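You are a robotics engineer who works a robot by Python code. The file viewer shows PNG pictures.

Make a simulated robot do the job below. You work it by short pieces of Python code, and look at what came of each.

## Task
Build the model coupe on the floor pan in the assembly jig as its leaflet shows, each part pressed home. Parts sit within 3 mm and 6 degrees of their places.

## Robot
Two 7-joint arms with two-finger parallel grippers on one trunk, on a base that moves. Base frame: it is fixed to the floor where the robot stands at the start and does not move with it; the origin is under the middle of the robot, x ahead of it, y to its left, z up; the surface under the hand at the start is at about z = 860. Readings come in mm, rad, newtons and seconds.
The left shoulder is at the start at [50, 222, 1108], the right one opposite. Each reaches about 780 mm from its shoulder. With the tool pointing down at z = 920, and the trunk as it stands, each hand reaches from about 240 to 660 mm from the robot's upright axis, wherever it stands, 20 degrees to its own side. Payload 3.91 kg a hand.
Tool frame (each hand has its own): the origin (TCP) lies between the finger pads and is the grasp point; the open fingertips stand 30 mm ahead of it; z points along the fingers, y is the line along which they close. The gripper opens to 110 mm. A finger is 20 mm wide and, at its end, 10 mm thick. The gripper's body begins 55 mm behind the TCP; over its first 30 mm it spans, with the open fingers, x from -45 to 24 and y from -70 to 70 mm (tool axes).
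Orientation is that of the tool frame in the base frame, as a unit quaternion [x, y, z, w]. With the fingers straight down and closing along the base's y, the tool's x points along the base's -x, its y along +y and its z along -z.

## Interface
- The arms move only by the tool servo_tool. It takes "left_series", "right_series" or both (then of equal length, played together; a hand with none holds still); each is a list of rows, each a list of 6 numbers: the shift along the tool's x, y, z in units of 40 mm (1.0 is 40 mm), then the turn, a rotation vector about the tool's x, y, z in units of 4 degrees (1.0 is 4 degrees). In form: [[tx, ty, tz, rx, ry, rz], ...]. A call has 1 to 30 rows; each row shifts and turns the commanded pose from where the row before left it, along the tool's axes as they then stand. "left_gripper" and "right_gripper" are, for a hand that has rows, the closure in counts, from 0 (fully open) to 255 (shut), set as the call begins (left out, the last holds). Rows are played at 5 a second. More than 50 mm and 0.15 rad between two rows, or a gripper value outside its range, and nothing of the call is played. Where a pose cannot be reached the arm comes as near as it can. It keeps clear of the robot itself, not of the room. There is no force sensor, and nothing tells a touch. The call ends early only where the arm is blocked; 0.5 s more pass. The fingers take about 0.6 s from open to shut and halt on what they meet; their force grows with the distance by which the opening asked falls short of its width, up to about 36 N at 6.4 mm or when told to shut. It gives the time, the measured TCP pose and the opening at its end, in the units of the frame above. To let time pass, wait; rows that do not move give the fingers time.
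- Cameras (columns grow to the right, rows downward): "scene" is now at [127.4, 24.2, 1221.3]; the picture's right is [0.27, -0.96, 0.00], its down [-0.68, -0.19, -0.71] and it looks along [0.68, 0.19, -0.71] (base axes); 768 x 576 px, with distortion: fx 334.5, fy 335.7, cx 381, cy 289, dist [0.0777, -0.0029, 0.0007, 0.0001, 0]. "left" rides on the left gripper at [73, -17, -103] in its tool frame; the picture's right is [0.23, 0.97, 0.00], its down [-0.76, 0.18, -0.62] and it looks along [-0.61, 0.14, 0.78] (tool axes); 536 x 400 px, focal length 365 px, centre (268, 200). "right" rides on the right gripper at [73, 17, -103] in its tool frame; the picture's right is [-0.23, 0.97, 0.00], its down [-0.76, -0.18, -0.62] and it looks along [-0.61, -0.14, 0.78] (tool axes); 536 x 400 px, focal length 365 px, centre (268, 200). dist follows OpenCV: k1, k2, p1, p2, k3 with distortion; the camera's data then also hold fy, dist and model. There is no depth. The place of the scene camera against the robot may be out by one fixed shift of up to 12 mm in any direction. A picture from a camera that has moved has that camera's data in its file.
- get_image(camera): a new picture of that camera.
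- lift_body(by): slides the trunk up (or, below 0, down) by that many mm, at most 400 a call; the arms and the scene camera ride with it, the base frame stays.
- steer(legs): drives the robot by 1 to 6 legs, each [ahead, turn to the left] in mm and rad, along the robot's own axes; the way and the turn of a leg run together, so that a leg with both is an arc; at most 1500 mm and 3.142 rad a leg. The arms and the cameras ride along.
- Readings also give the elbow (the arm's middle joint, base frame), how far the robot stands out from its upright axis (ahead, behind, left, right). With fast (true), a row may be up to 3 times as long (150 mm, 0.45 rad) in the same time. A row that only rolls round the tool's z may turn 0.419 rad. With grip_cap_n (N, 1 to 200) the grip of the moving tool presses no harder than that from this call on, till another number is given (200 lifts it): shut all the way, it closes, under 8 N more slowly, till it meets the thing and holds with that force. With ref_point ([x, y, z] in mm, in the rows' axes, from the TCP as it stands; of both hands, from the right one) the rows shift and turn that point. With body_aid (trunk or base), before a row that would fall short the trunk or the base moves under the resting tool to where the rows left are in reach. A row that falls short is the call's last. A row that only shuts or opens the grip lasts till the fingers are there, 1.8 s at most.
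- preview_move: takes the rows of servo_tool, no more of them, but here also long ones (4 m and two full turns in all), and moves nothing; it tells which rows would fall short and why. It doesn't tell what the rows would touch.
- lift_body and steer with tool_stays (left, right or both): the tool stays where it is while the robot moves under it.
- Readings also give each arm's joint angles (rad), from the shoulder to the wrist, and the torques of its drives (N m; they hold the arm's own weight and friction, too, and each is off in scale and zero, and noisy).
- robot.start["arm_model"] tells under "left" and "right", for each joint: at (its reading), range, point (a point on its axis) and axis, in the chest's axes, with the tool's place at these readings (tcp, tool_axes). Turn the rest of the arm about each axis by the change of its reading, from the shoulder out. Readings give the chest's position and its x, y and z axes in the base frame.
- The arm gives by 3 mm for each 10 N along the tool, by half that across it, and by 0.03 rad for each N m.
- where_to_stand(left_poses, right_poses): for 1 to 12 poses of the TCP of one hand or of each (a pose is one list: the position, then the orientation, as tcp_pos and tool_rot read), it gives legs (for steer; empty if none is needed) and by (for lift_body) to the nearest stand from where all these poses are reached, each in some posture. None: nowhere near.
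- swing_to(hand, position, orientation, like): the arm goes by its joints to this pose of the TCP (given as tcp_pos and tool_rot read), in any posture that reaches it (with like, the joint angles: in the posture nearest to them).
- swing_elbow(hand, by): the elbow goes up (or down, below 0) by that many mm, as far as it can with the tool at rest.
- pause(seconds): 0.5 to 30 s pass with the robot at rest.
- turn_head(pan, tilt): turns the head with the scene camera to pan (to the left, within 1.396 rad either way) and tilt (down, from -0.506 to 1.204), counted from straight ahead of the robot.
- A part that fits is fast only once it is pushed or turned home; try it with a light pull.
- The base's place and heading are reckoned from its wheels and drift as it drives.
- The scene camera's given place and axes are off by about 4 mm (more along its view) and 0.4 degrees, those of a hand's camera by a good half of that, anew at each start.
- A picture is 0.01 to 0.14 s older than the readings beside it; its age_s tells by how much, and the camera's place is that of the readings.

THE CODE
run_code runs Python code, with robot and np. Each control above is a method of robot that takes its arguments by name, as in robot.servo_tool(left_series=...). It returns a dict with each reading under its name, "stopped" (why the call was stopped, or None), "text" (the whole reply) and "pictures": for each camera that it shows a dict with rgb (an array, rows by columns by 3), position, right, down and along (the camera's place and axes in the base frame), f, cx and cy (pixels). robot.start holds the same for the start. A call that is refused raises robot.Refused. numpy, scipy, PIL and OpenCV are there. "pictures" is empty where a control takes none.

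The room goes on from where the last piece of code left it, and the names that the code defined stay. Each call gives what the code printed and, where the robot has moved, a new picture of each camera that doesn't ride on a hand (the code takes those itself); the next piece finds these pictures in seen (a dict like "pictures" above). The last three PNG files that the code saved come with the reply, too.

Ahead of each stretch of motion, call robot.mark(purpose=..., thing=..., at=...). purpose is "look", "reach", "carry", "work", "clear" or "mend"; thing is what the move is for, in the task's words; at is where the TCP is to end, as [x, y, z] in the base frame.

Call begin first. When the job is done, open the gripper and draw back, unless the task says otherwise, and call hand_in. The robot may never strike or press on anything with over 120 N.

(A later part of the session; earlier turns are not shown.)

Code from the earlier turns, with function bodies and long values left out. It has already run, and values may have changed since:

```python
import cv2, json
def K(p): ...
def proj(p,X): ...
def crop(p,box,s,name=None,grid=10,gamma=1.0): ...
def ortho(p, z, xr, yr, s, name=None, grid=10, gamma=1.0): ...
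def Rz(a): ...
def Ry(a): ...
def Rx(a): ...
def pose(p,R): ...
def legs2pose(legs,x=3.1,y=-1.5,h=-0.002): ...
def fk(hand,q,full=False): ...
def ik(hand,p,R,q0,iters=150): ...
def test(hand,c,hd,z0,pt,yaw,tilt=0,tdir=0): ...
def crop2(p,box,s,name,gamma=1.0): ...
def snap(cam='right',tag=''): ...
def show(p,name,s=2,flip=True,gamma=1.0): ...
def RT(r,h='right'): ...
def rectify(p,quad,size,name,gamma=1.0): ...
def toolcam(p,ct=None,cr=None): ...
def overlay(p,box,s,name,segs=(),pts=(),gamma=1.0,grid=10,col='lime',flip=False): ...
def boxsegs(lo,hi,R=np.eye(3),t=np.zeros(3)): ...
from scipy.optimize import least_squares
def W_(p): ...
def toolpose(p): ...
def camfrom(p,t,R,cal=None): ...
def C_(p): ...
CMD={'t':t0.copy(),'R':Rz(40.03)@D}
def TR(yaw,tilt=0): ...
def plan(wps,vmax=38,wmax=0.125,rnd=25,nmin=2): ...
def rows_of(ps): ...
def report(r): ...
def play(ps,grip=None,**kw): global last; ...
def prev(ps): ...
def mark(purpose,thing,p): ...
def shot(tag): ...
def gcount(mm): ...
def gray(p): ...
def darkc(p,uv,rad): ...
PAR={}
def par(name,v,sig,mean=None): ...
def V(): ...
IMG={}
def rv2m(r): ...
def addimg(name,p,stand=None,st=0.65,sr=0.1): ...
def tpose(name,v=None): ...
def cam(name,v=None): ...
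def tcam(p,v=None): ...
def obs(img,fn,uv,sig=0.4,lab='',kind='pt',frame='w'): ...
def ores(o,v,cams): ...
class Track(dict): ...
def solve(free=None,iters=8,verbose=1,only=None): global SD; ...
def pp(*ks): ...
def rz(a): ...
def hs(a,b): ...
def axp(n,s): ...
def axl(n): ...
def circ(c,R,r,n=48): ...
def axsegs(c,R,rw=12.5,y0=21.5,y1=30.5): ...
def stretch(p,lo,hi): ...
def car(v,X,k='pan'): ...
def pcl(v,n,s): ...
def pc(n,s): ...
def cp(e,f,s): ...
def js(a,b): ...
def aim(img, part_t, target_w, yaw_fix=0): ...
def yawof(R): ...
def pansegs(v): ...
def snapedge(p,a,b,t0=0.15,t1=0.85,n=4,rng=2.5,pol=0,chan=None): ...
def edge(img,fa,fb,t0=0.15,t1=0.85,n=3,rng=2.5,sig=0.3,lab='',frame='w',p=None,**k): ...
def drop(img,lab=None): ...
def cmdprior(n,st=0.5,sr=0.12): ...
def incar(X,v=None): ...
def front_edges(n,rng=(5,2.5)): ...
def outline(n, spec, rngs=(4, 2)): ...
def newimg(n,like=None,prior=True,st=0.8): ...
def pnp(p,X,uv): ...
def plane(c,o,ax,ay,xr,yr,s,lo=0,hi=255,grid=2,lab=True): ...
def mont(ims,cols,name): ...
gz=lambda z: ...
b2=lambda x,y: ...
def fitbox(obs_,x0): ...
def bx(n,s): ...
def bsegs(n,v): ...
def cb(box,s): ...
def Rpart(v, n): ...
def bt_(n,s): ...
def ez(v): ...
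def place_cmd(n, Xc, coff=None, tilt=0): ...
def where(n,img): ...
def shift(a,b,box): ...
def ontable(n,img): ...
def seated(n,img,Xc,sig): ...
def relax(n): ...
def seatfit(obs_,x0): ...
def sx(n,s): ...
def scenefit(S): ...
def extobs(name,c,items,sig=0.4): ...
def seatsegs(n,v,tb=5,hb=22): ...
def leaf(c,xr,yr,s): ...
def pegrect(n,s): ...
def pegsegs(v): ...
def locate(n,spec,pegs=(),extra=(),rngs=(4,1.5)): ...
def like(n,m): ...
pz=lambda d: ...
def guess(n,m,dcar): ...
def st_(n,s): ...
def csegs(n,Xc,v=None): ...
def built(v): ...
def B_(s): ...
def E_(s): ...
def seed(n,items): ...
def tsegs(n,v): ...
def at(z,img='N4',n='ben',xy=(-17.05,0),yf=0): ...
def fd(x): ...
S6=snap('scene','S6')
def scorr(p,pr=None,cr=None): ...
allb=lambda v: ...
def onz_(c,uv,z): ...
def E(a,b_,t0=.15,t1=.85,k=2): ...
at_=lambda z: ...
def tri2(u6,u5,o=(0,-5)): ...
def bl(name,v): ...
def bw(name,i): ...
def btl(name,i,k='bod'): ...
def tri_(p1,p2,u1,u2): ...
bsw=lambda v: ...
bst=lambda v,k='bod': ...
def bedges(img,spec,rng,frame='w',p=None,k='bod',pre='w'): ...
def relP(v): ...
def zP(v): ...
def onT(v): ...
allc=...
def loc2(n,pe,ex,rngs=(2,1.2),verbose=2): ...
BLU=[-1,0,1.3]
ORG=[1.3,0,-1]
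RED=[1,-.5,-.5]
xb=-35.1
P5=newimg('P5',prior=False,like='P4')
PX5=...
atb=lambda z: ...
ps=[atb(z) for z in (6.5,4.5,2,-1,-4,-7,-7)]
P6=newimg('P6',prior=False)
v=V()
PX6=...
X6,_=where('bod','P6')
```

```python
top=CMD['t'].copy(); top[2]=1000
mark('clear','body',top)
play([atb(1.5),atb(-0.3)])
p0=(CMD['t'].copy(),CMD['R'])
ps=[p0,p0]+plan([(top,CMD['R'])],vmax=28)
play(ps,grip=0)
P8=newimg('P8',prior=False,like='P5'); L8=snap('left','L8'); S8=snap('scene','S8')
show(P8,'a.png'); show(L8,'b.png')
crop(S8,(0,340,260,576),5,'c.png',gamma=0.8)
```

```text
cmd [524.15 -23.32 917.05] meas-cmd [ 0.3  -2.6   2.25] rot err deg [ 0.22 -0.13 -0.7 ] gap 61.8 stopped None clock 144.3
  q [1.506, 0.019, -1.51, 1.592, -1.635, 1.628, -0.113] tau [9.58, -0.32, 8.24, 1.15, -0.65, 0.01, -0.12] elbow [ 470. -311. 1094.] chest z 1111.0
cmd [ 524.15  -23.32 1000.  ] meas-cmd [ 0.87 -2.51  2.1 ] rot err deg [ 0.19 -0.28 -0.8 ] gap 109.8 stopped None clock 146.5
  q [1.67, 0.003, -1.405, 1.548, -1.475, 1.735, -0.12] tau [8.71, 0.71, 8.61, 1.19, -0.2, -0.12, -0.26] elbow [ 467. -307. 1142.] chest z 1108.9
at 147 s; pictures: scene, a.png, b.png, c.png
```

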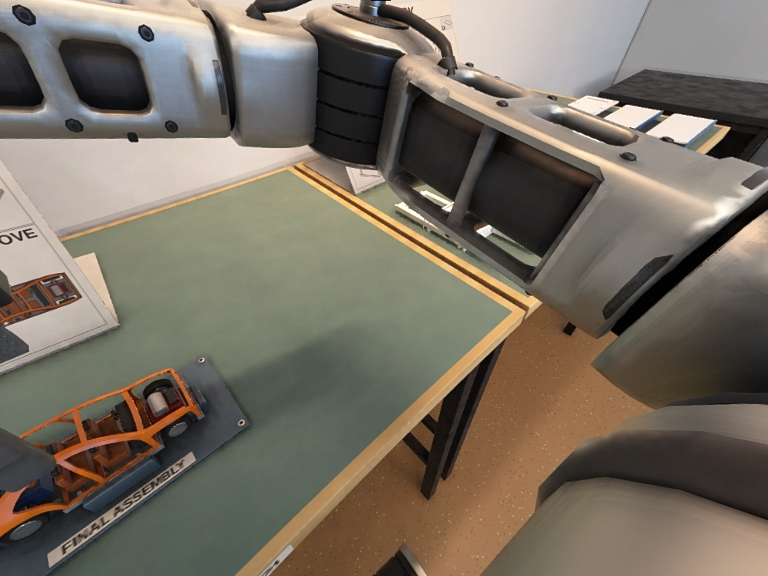

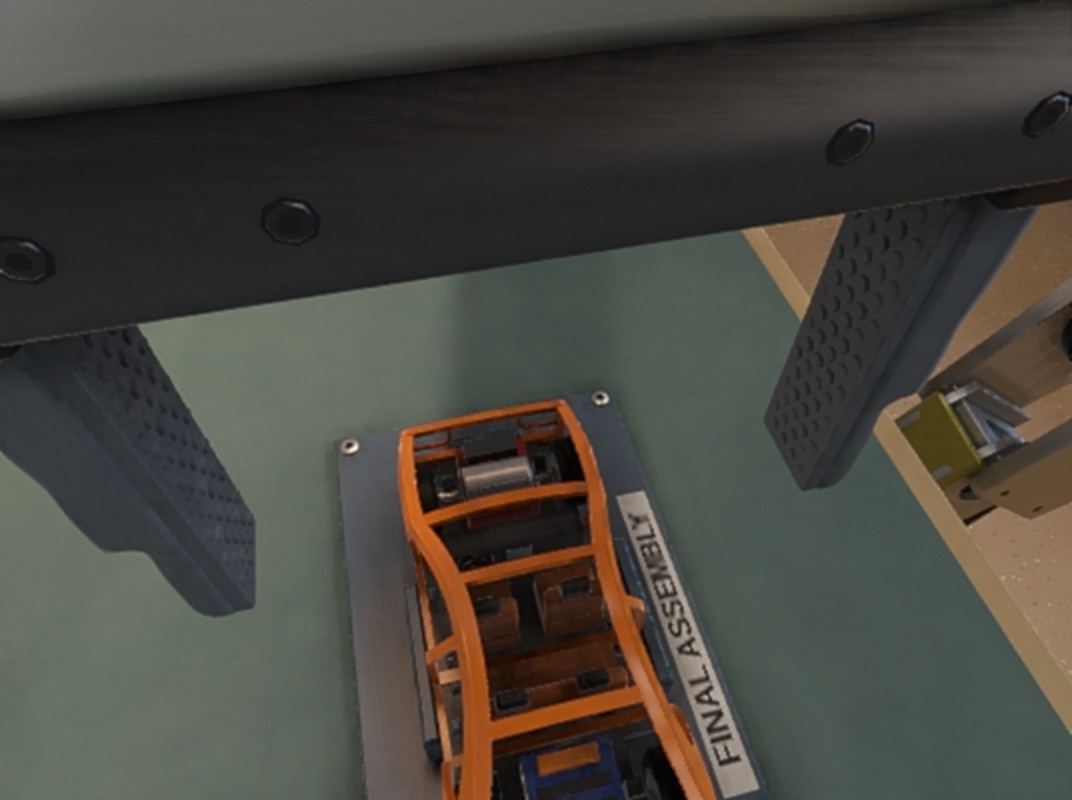

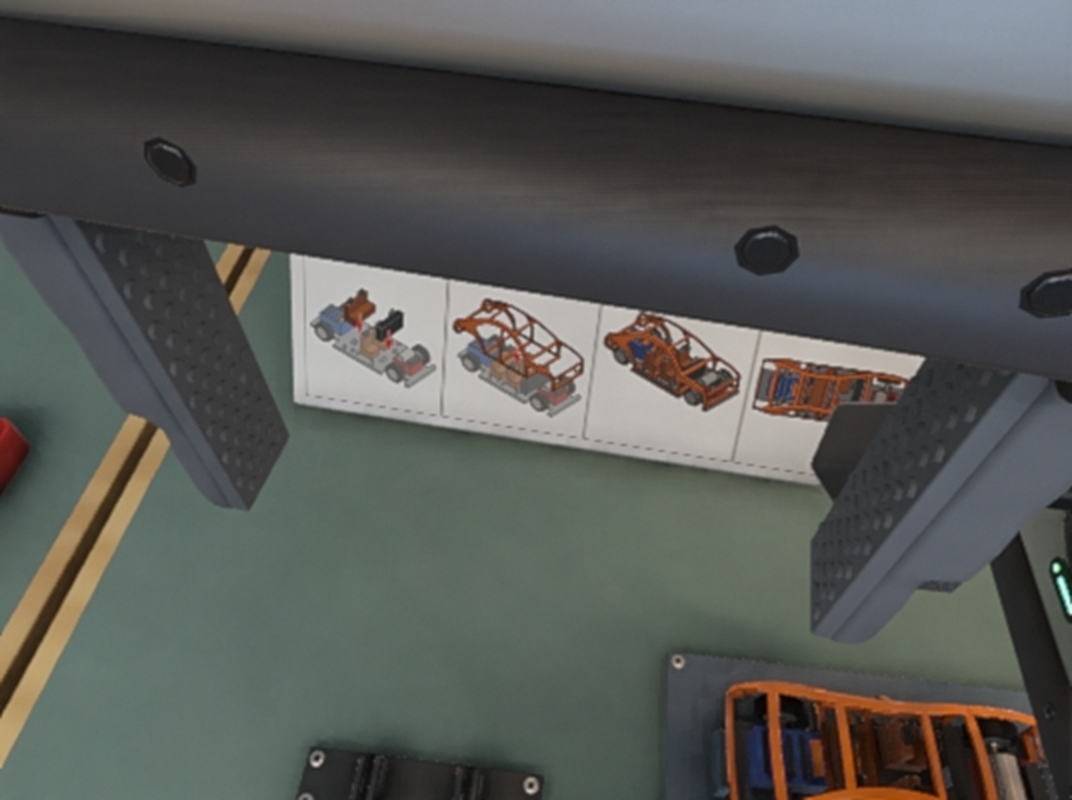

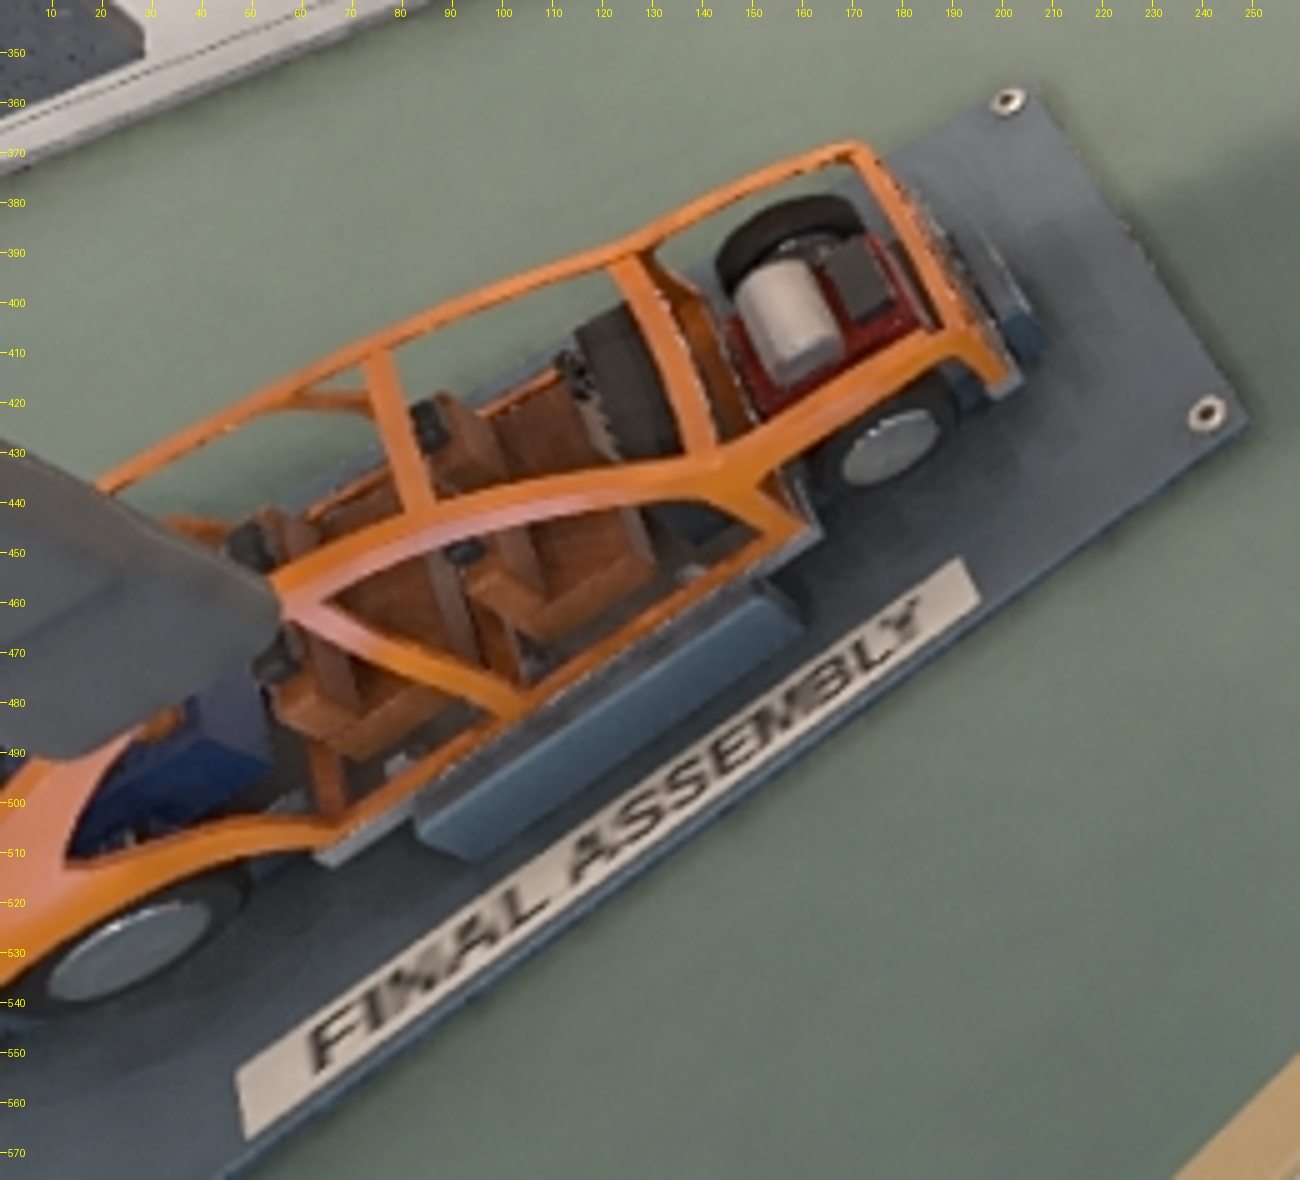

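```python
end=np.array([470.,-190,1040])
ps=plan([(end,CMD['R'])],vmax=36)
rr=prev(ps)
if 'every row is in reach' in rr['text']:
    mark('clear','model coupe',end)
    play(ps)
S9=snap('scene','S9'); L9=snap('left','L9')
v=V(); c9=scorr(S9)
b=cb((0,340),5)
pk=[(pc('fo',-1)(v),b(817,533)),(pc('ro',-1)(v),b(318,858)),(pc('bf',-1)(v),b(1020,373)),(js(1,1)(v),b(1008,99)),(js(1,-1)(v),b(1207,412))]
if np.linalg.norm(proj(c9,[pk[3][0]])[0]-pk[3][1])>30: pk[3],pk[4]=(pk[4][0],pk[3][1]),(pk[3][0],pk[4][1])
def mv(x):
    q=dict(c9); q['position']=c9['position']+x[:3]; Q=rv2m([0,0,x[3]]); q['right'],q['down'],q['along']=[Q@c9[k] for k in('right','down','along')]; return q
o=least_squares(lambda x:np.r_[np.concatenate([proj(mv(x),[X])[0]-uv for X,uv in pk]),x[2]/2],np.zeros(4)); print(o.x.round(3),np.abs(o.fun).max().round(2))
c9=mv(o.x)
hub=[car(v,[[X+7.5*np.cos(a),-30,5.6+7.5*np.sin(a)] for a in np.linspace(0,2*np.pi,25)]) for X in(-51,53.9)]
sill=[car(v,[[-30,-31.8,z],[37,-31.8,z]]) for z in(0,2.3)]
overlay(c9,(0,340,260,576),5,'a.png',hub+sill+pansegs(v),gamma=0.8)
crop(L9,(0,0,230,110),6,'b.png',gamma=0.8)
print('jig/pan shift S6->S9',shift(S6,S9,(232,412,250,432)),shift(S6,S9,(165,418,190,440)),shift(S6,S9,(8,517,45,542)))
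```

```text
7 rows: every row is in reach
cmd [ 470. -190. 1040.] meas-cmd [-0.79 -1.02  0.6 ] rot err deg [ 0.29 -0.22 -0.7 ] gap 109.8 stopped None clock 148.3
  q [1.801, 0.599, -1.382, 2.068, -1.246, 1.747, -0.166] tau [7.86, -1.06, 7.43, -0.2, -0.18, -0.02, -0.14] elbow [ 402. -468. 1176.] chest z 1111.4
[ 1.82  -0.178 -0.764  0.014] 0.8
jig/pan shift S6->S9 [0.18 0.64] None None
at 148 s; pictures: scene, a.png, b.png
```

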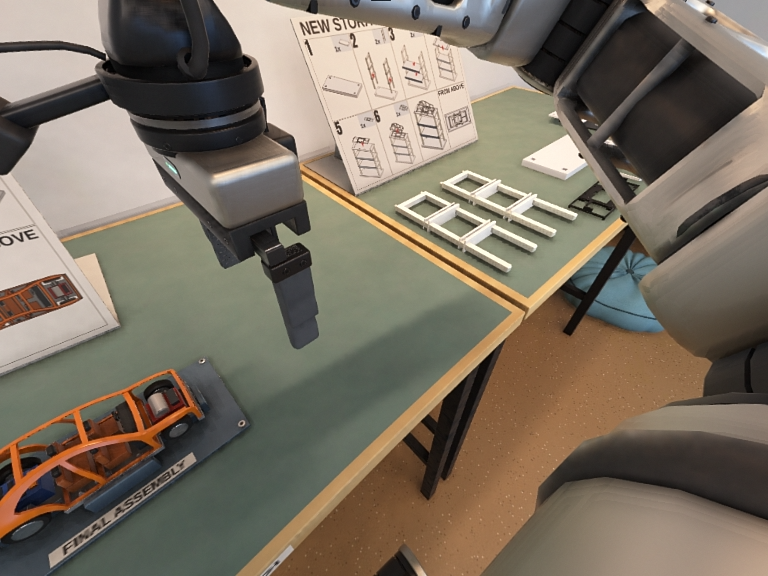

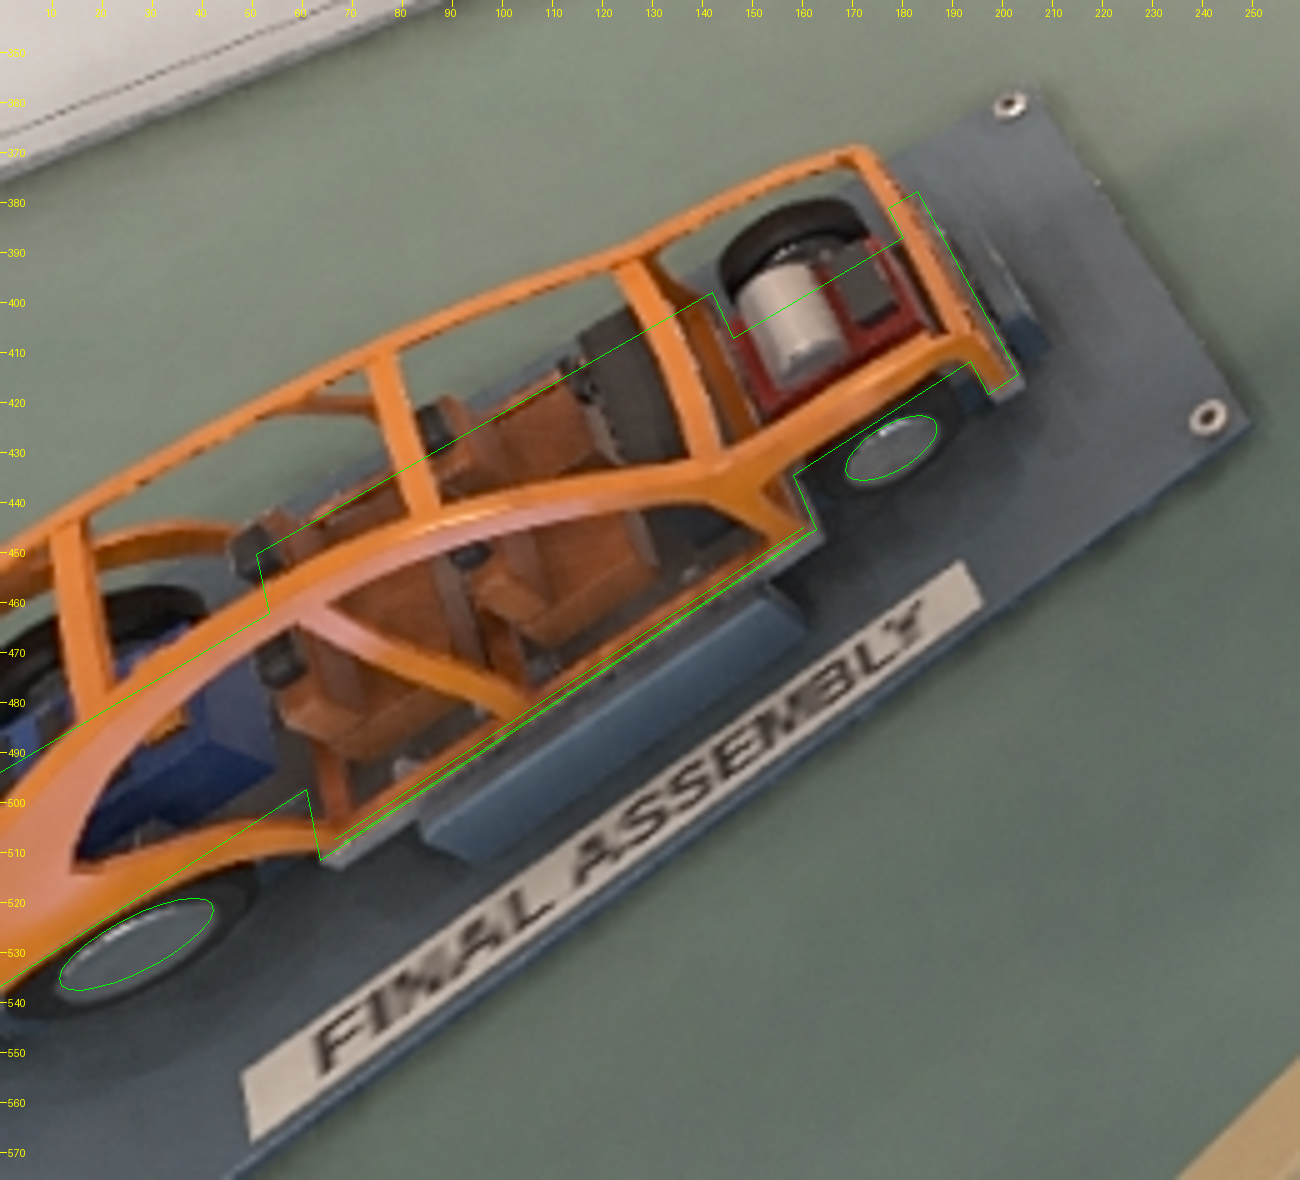

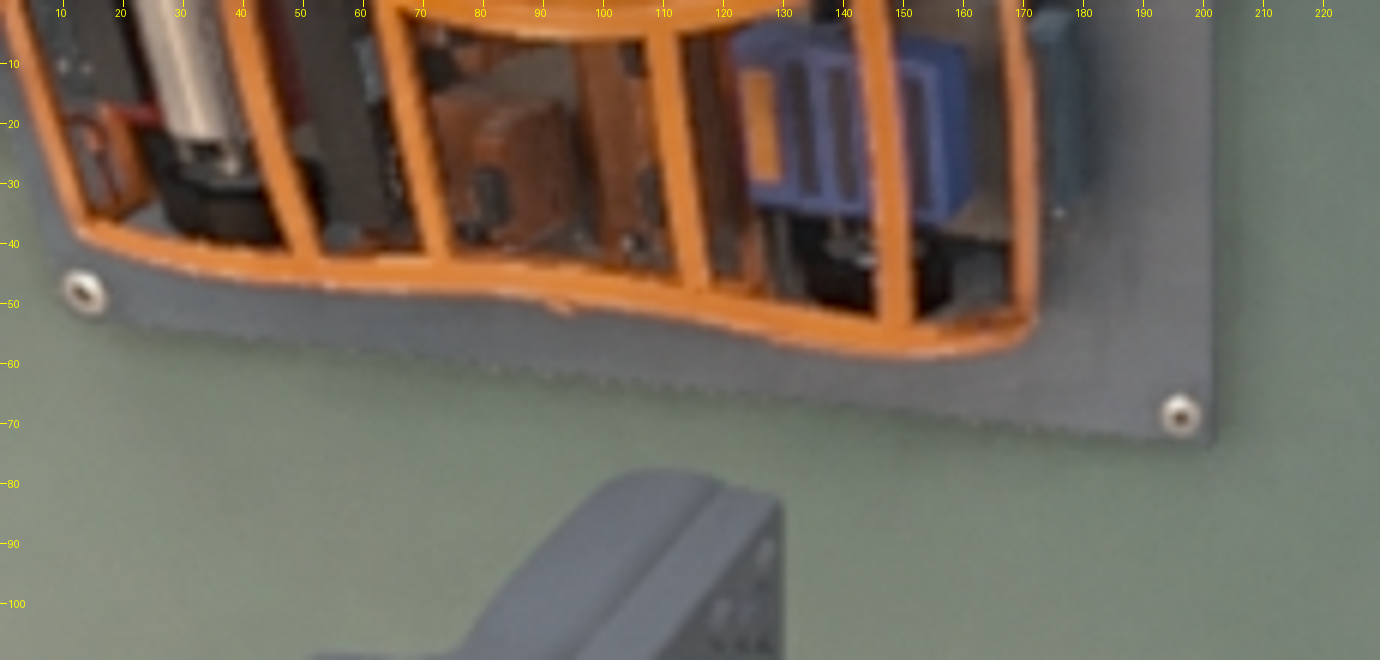

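Request:
hand_in()

```text
Handed in.
```

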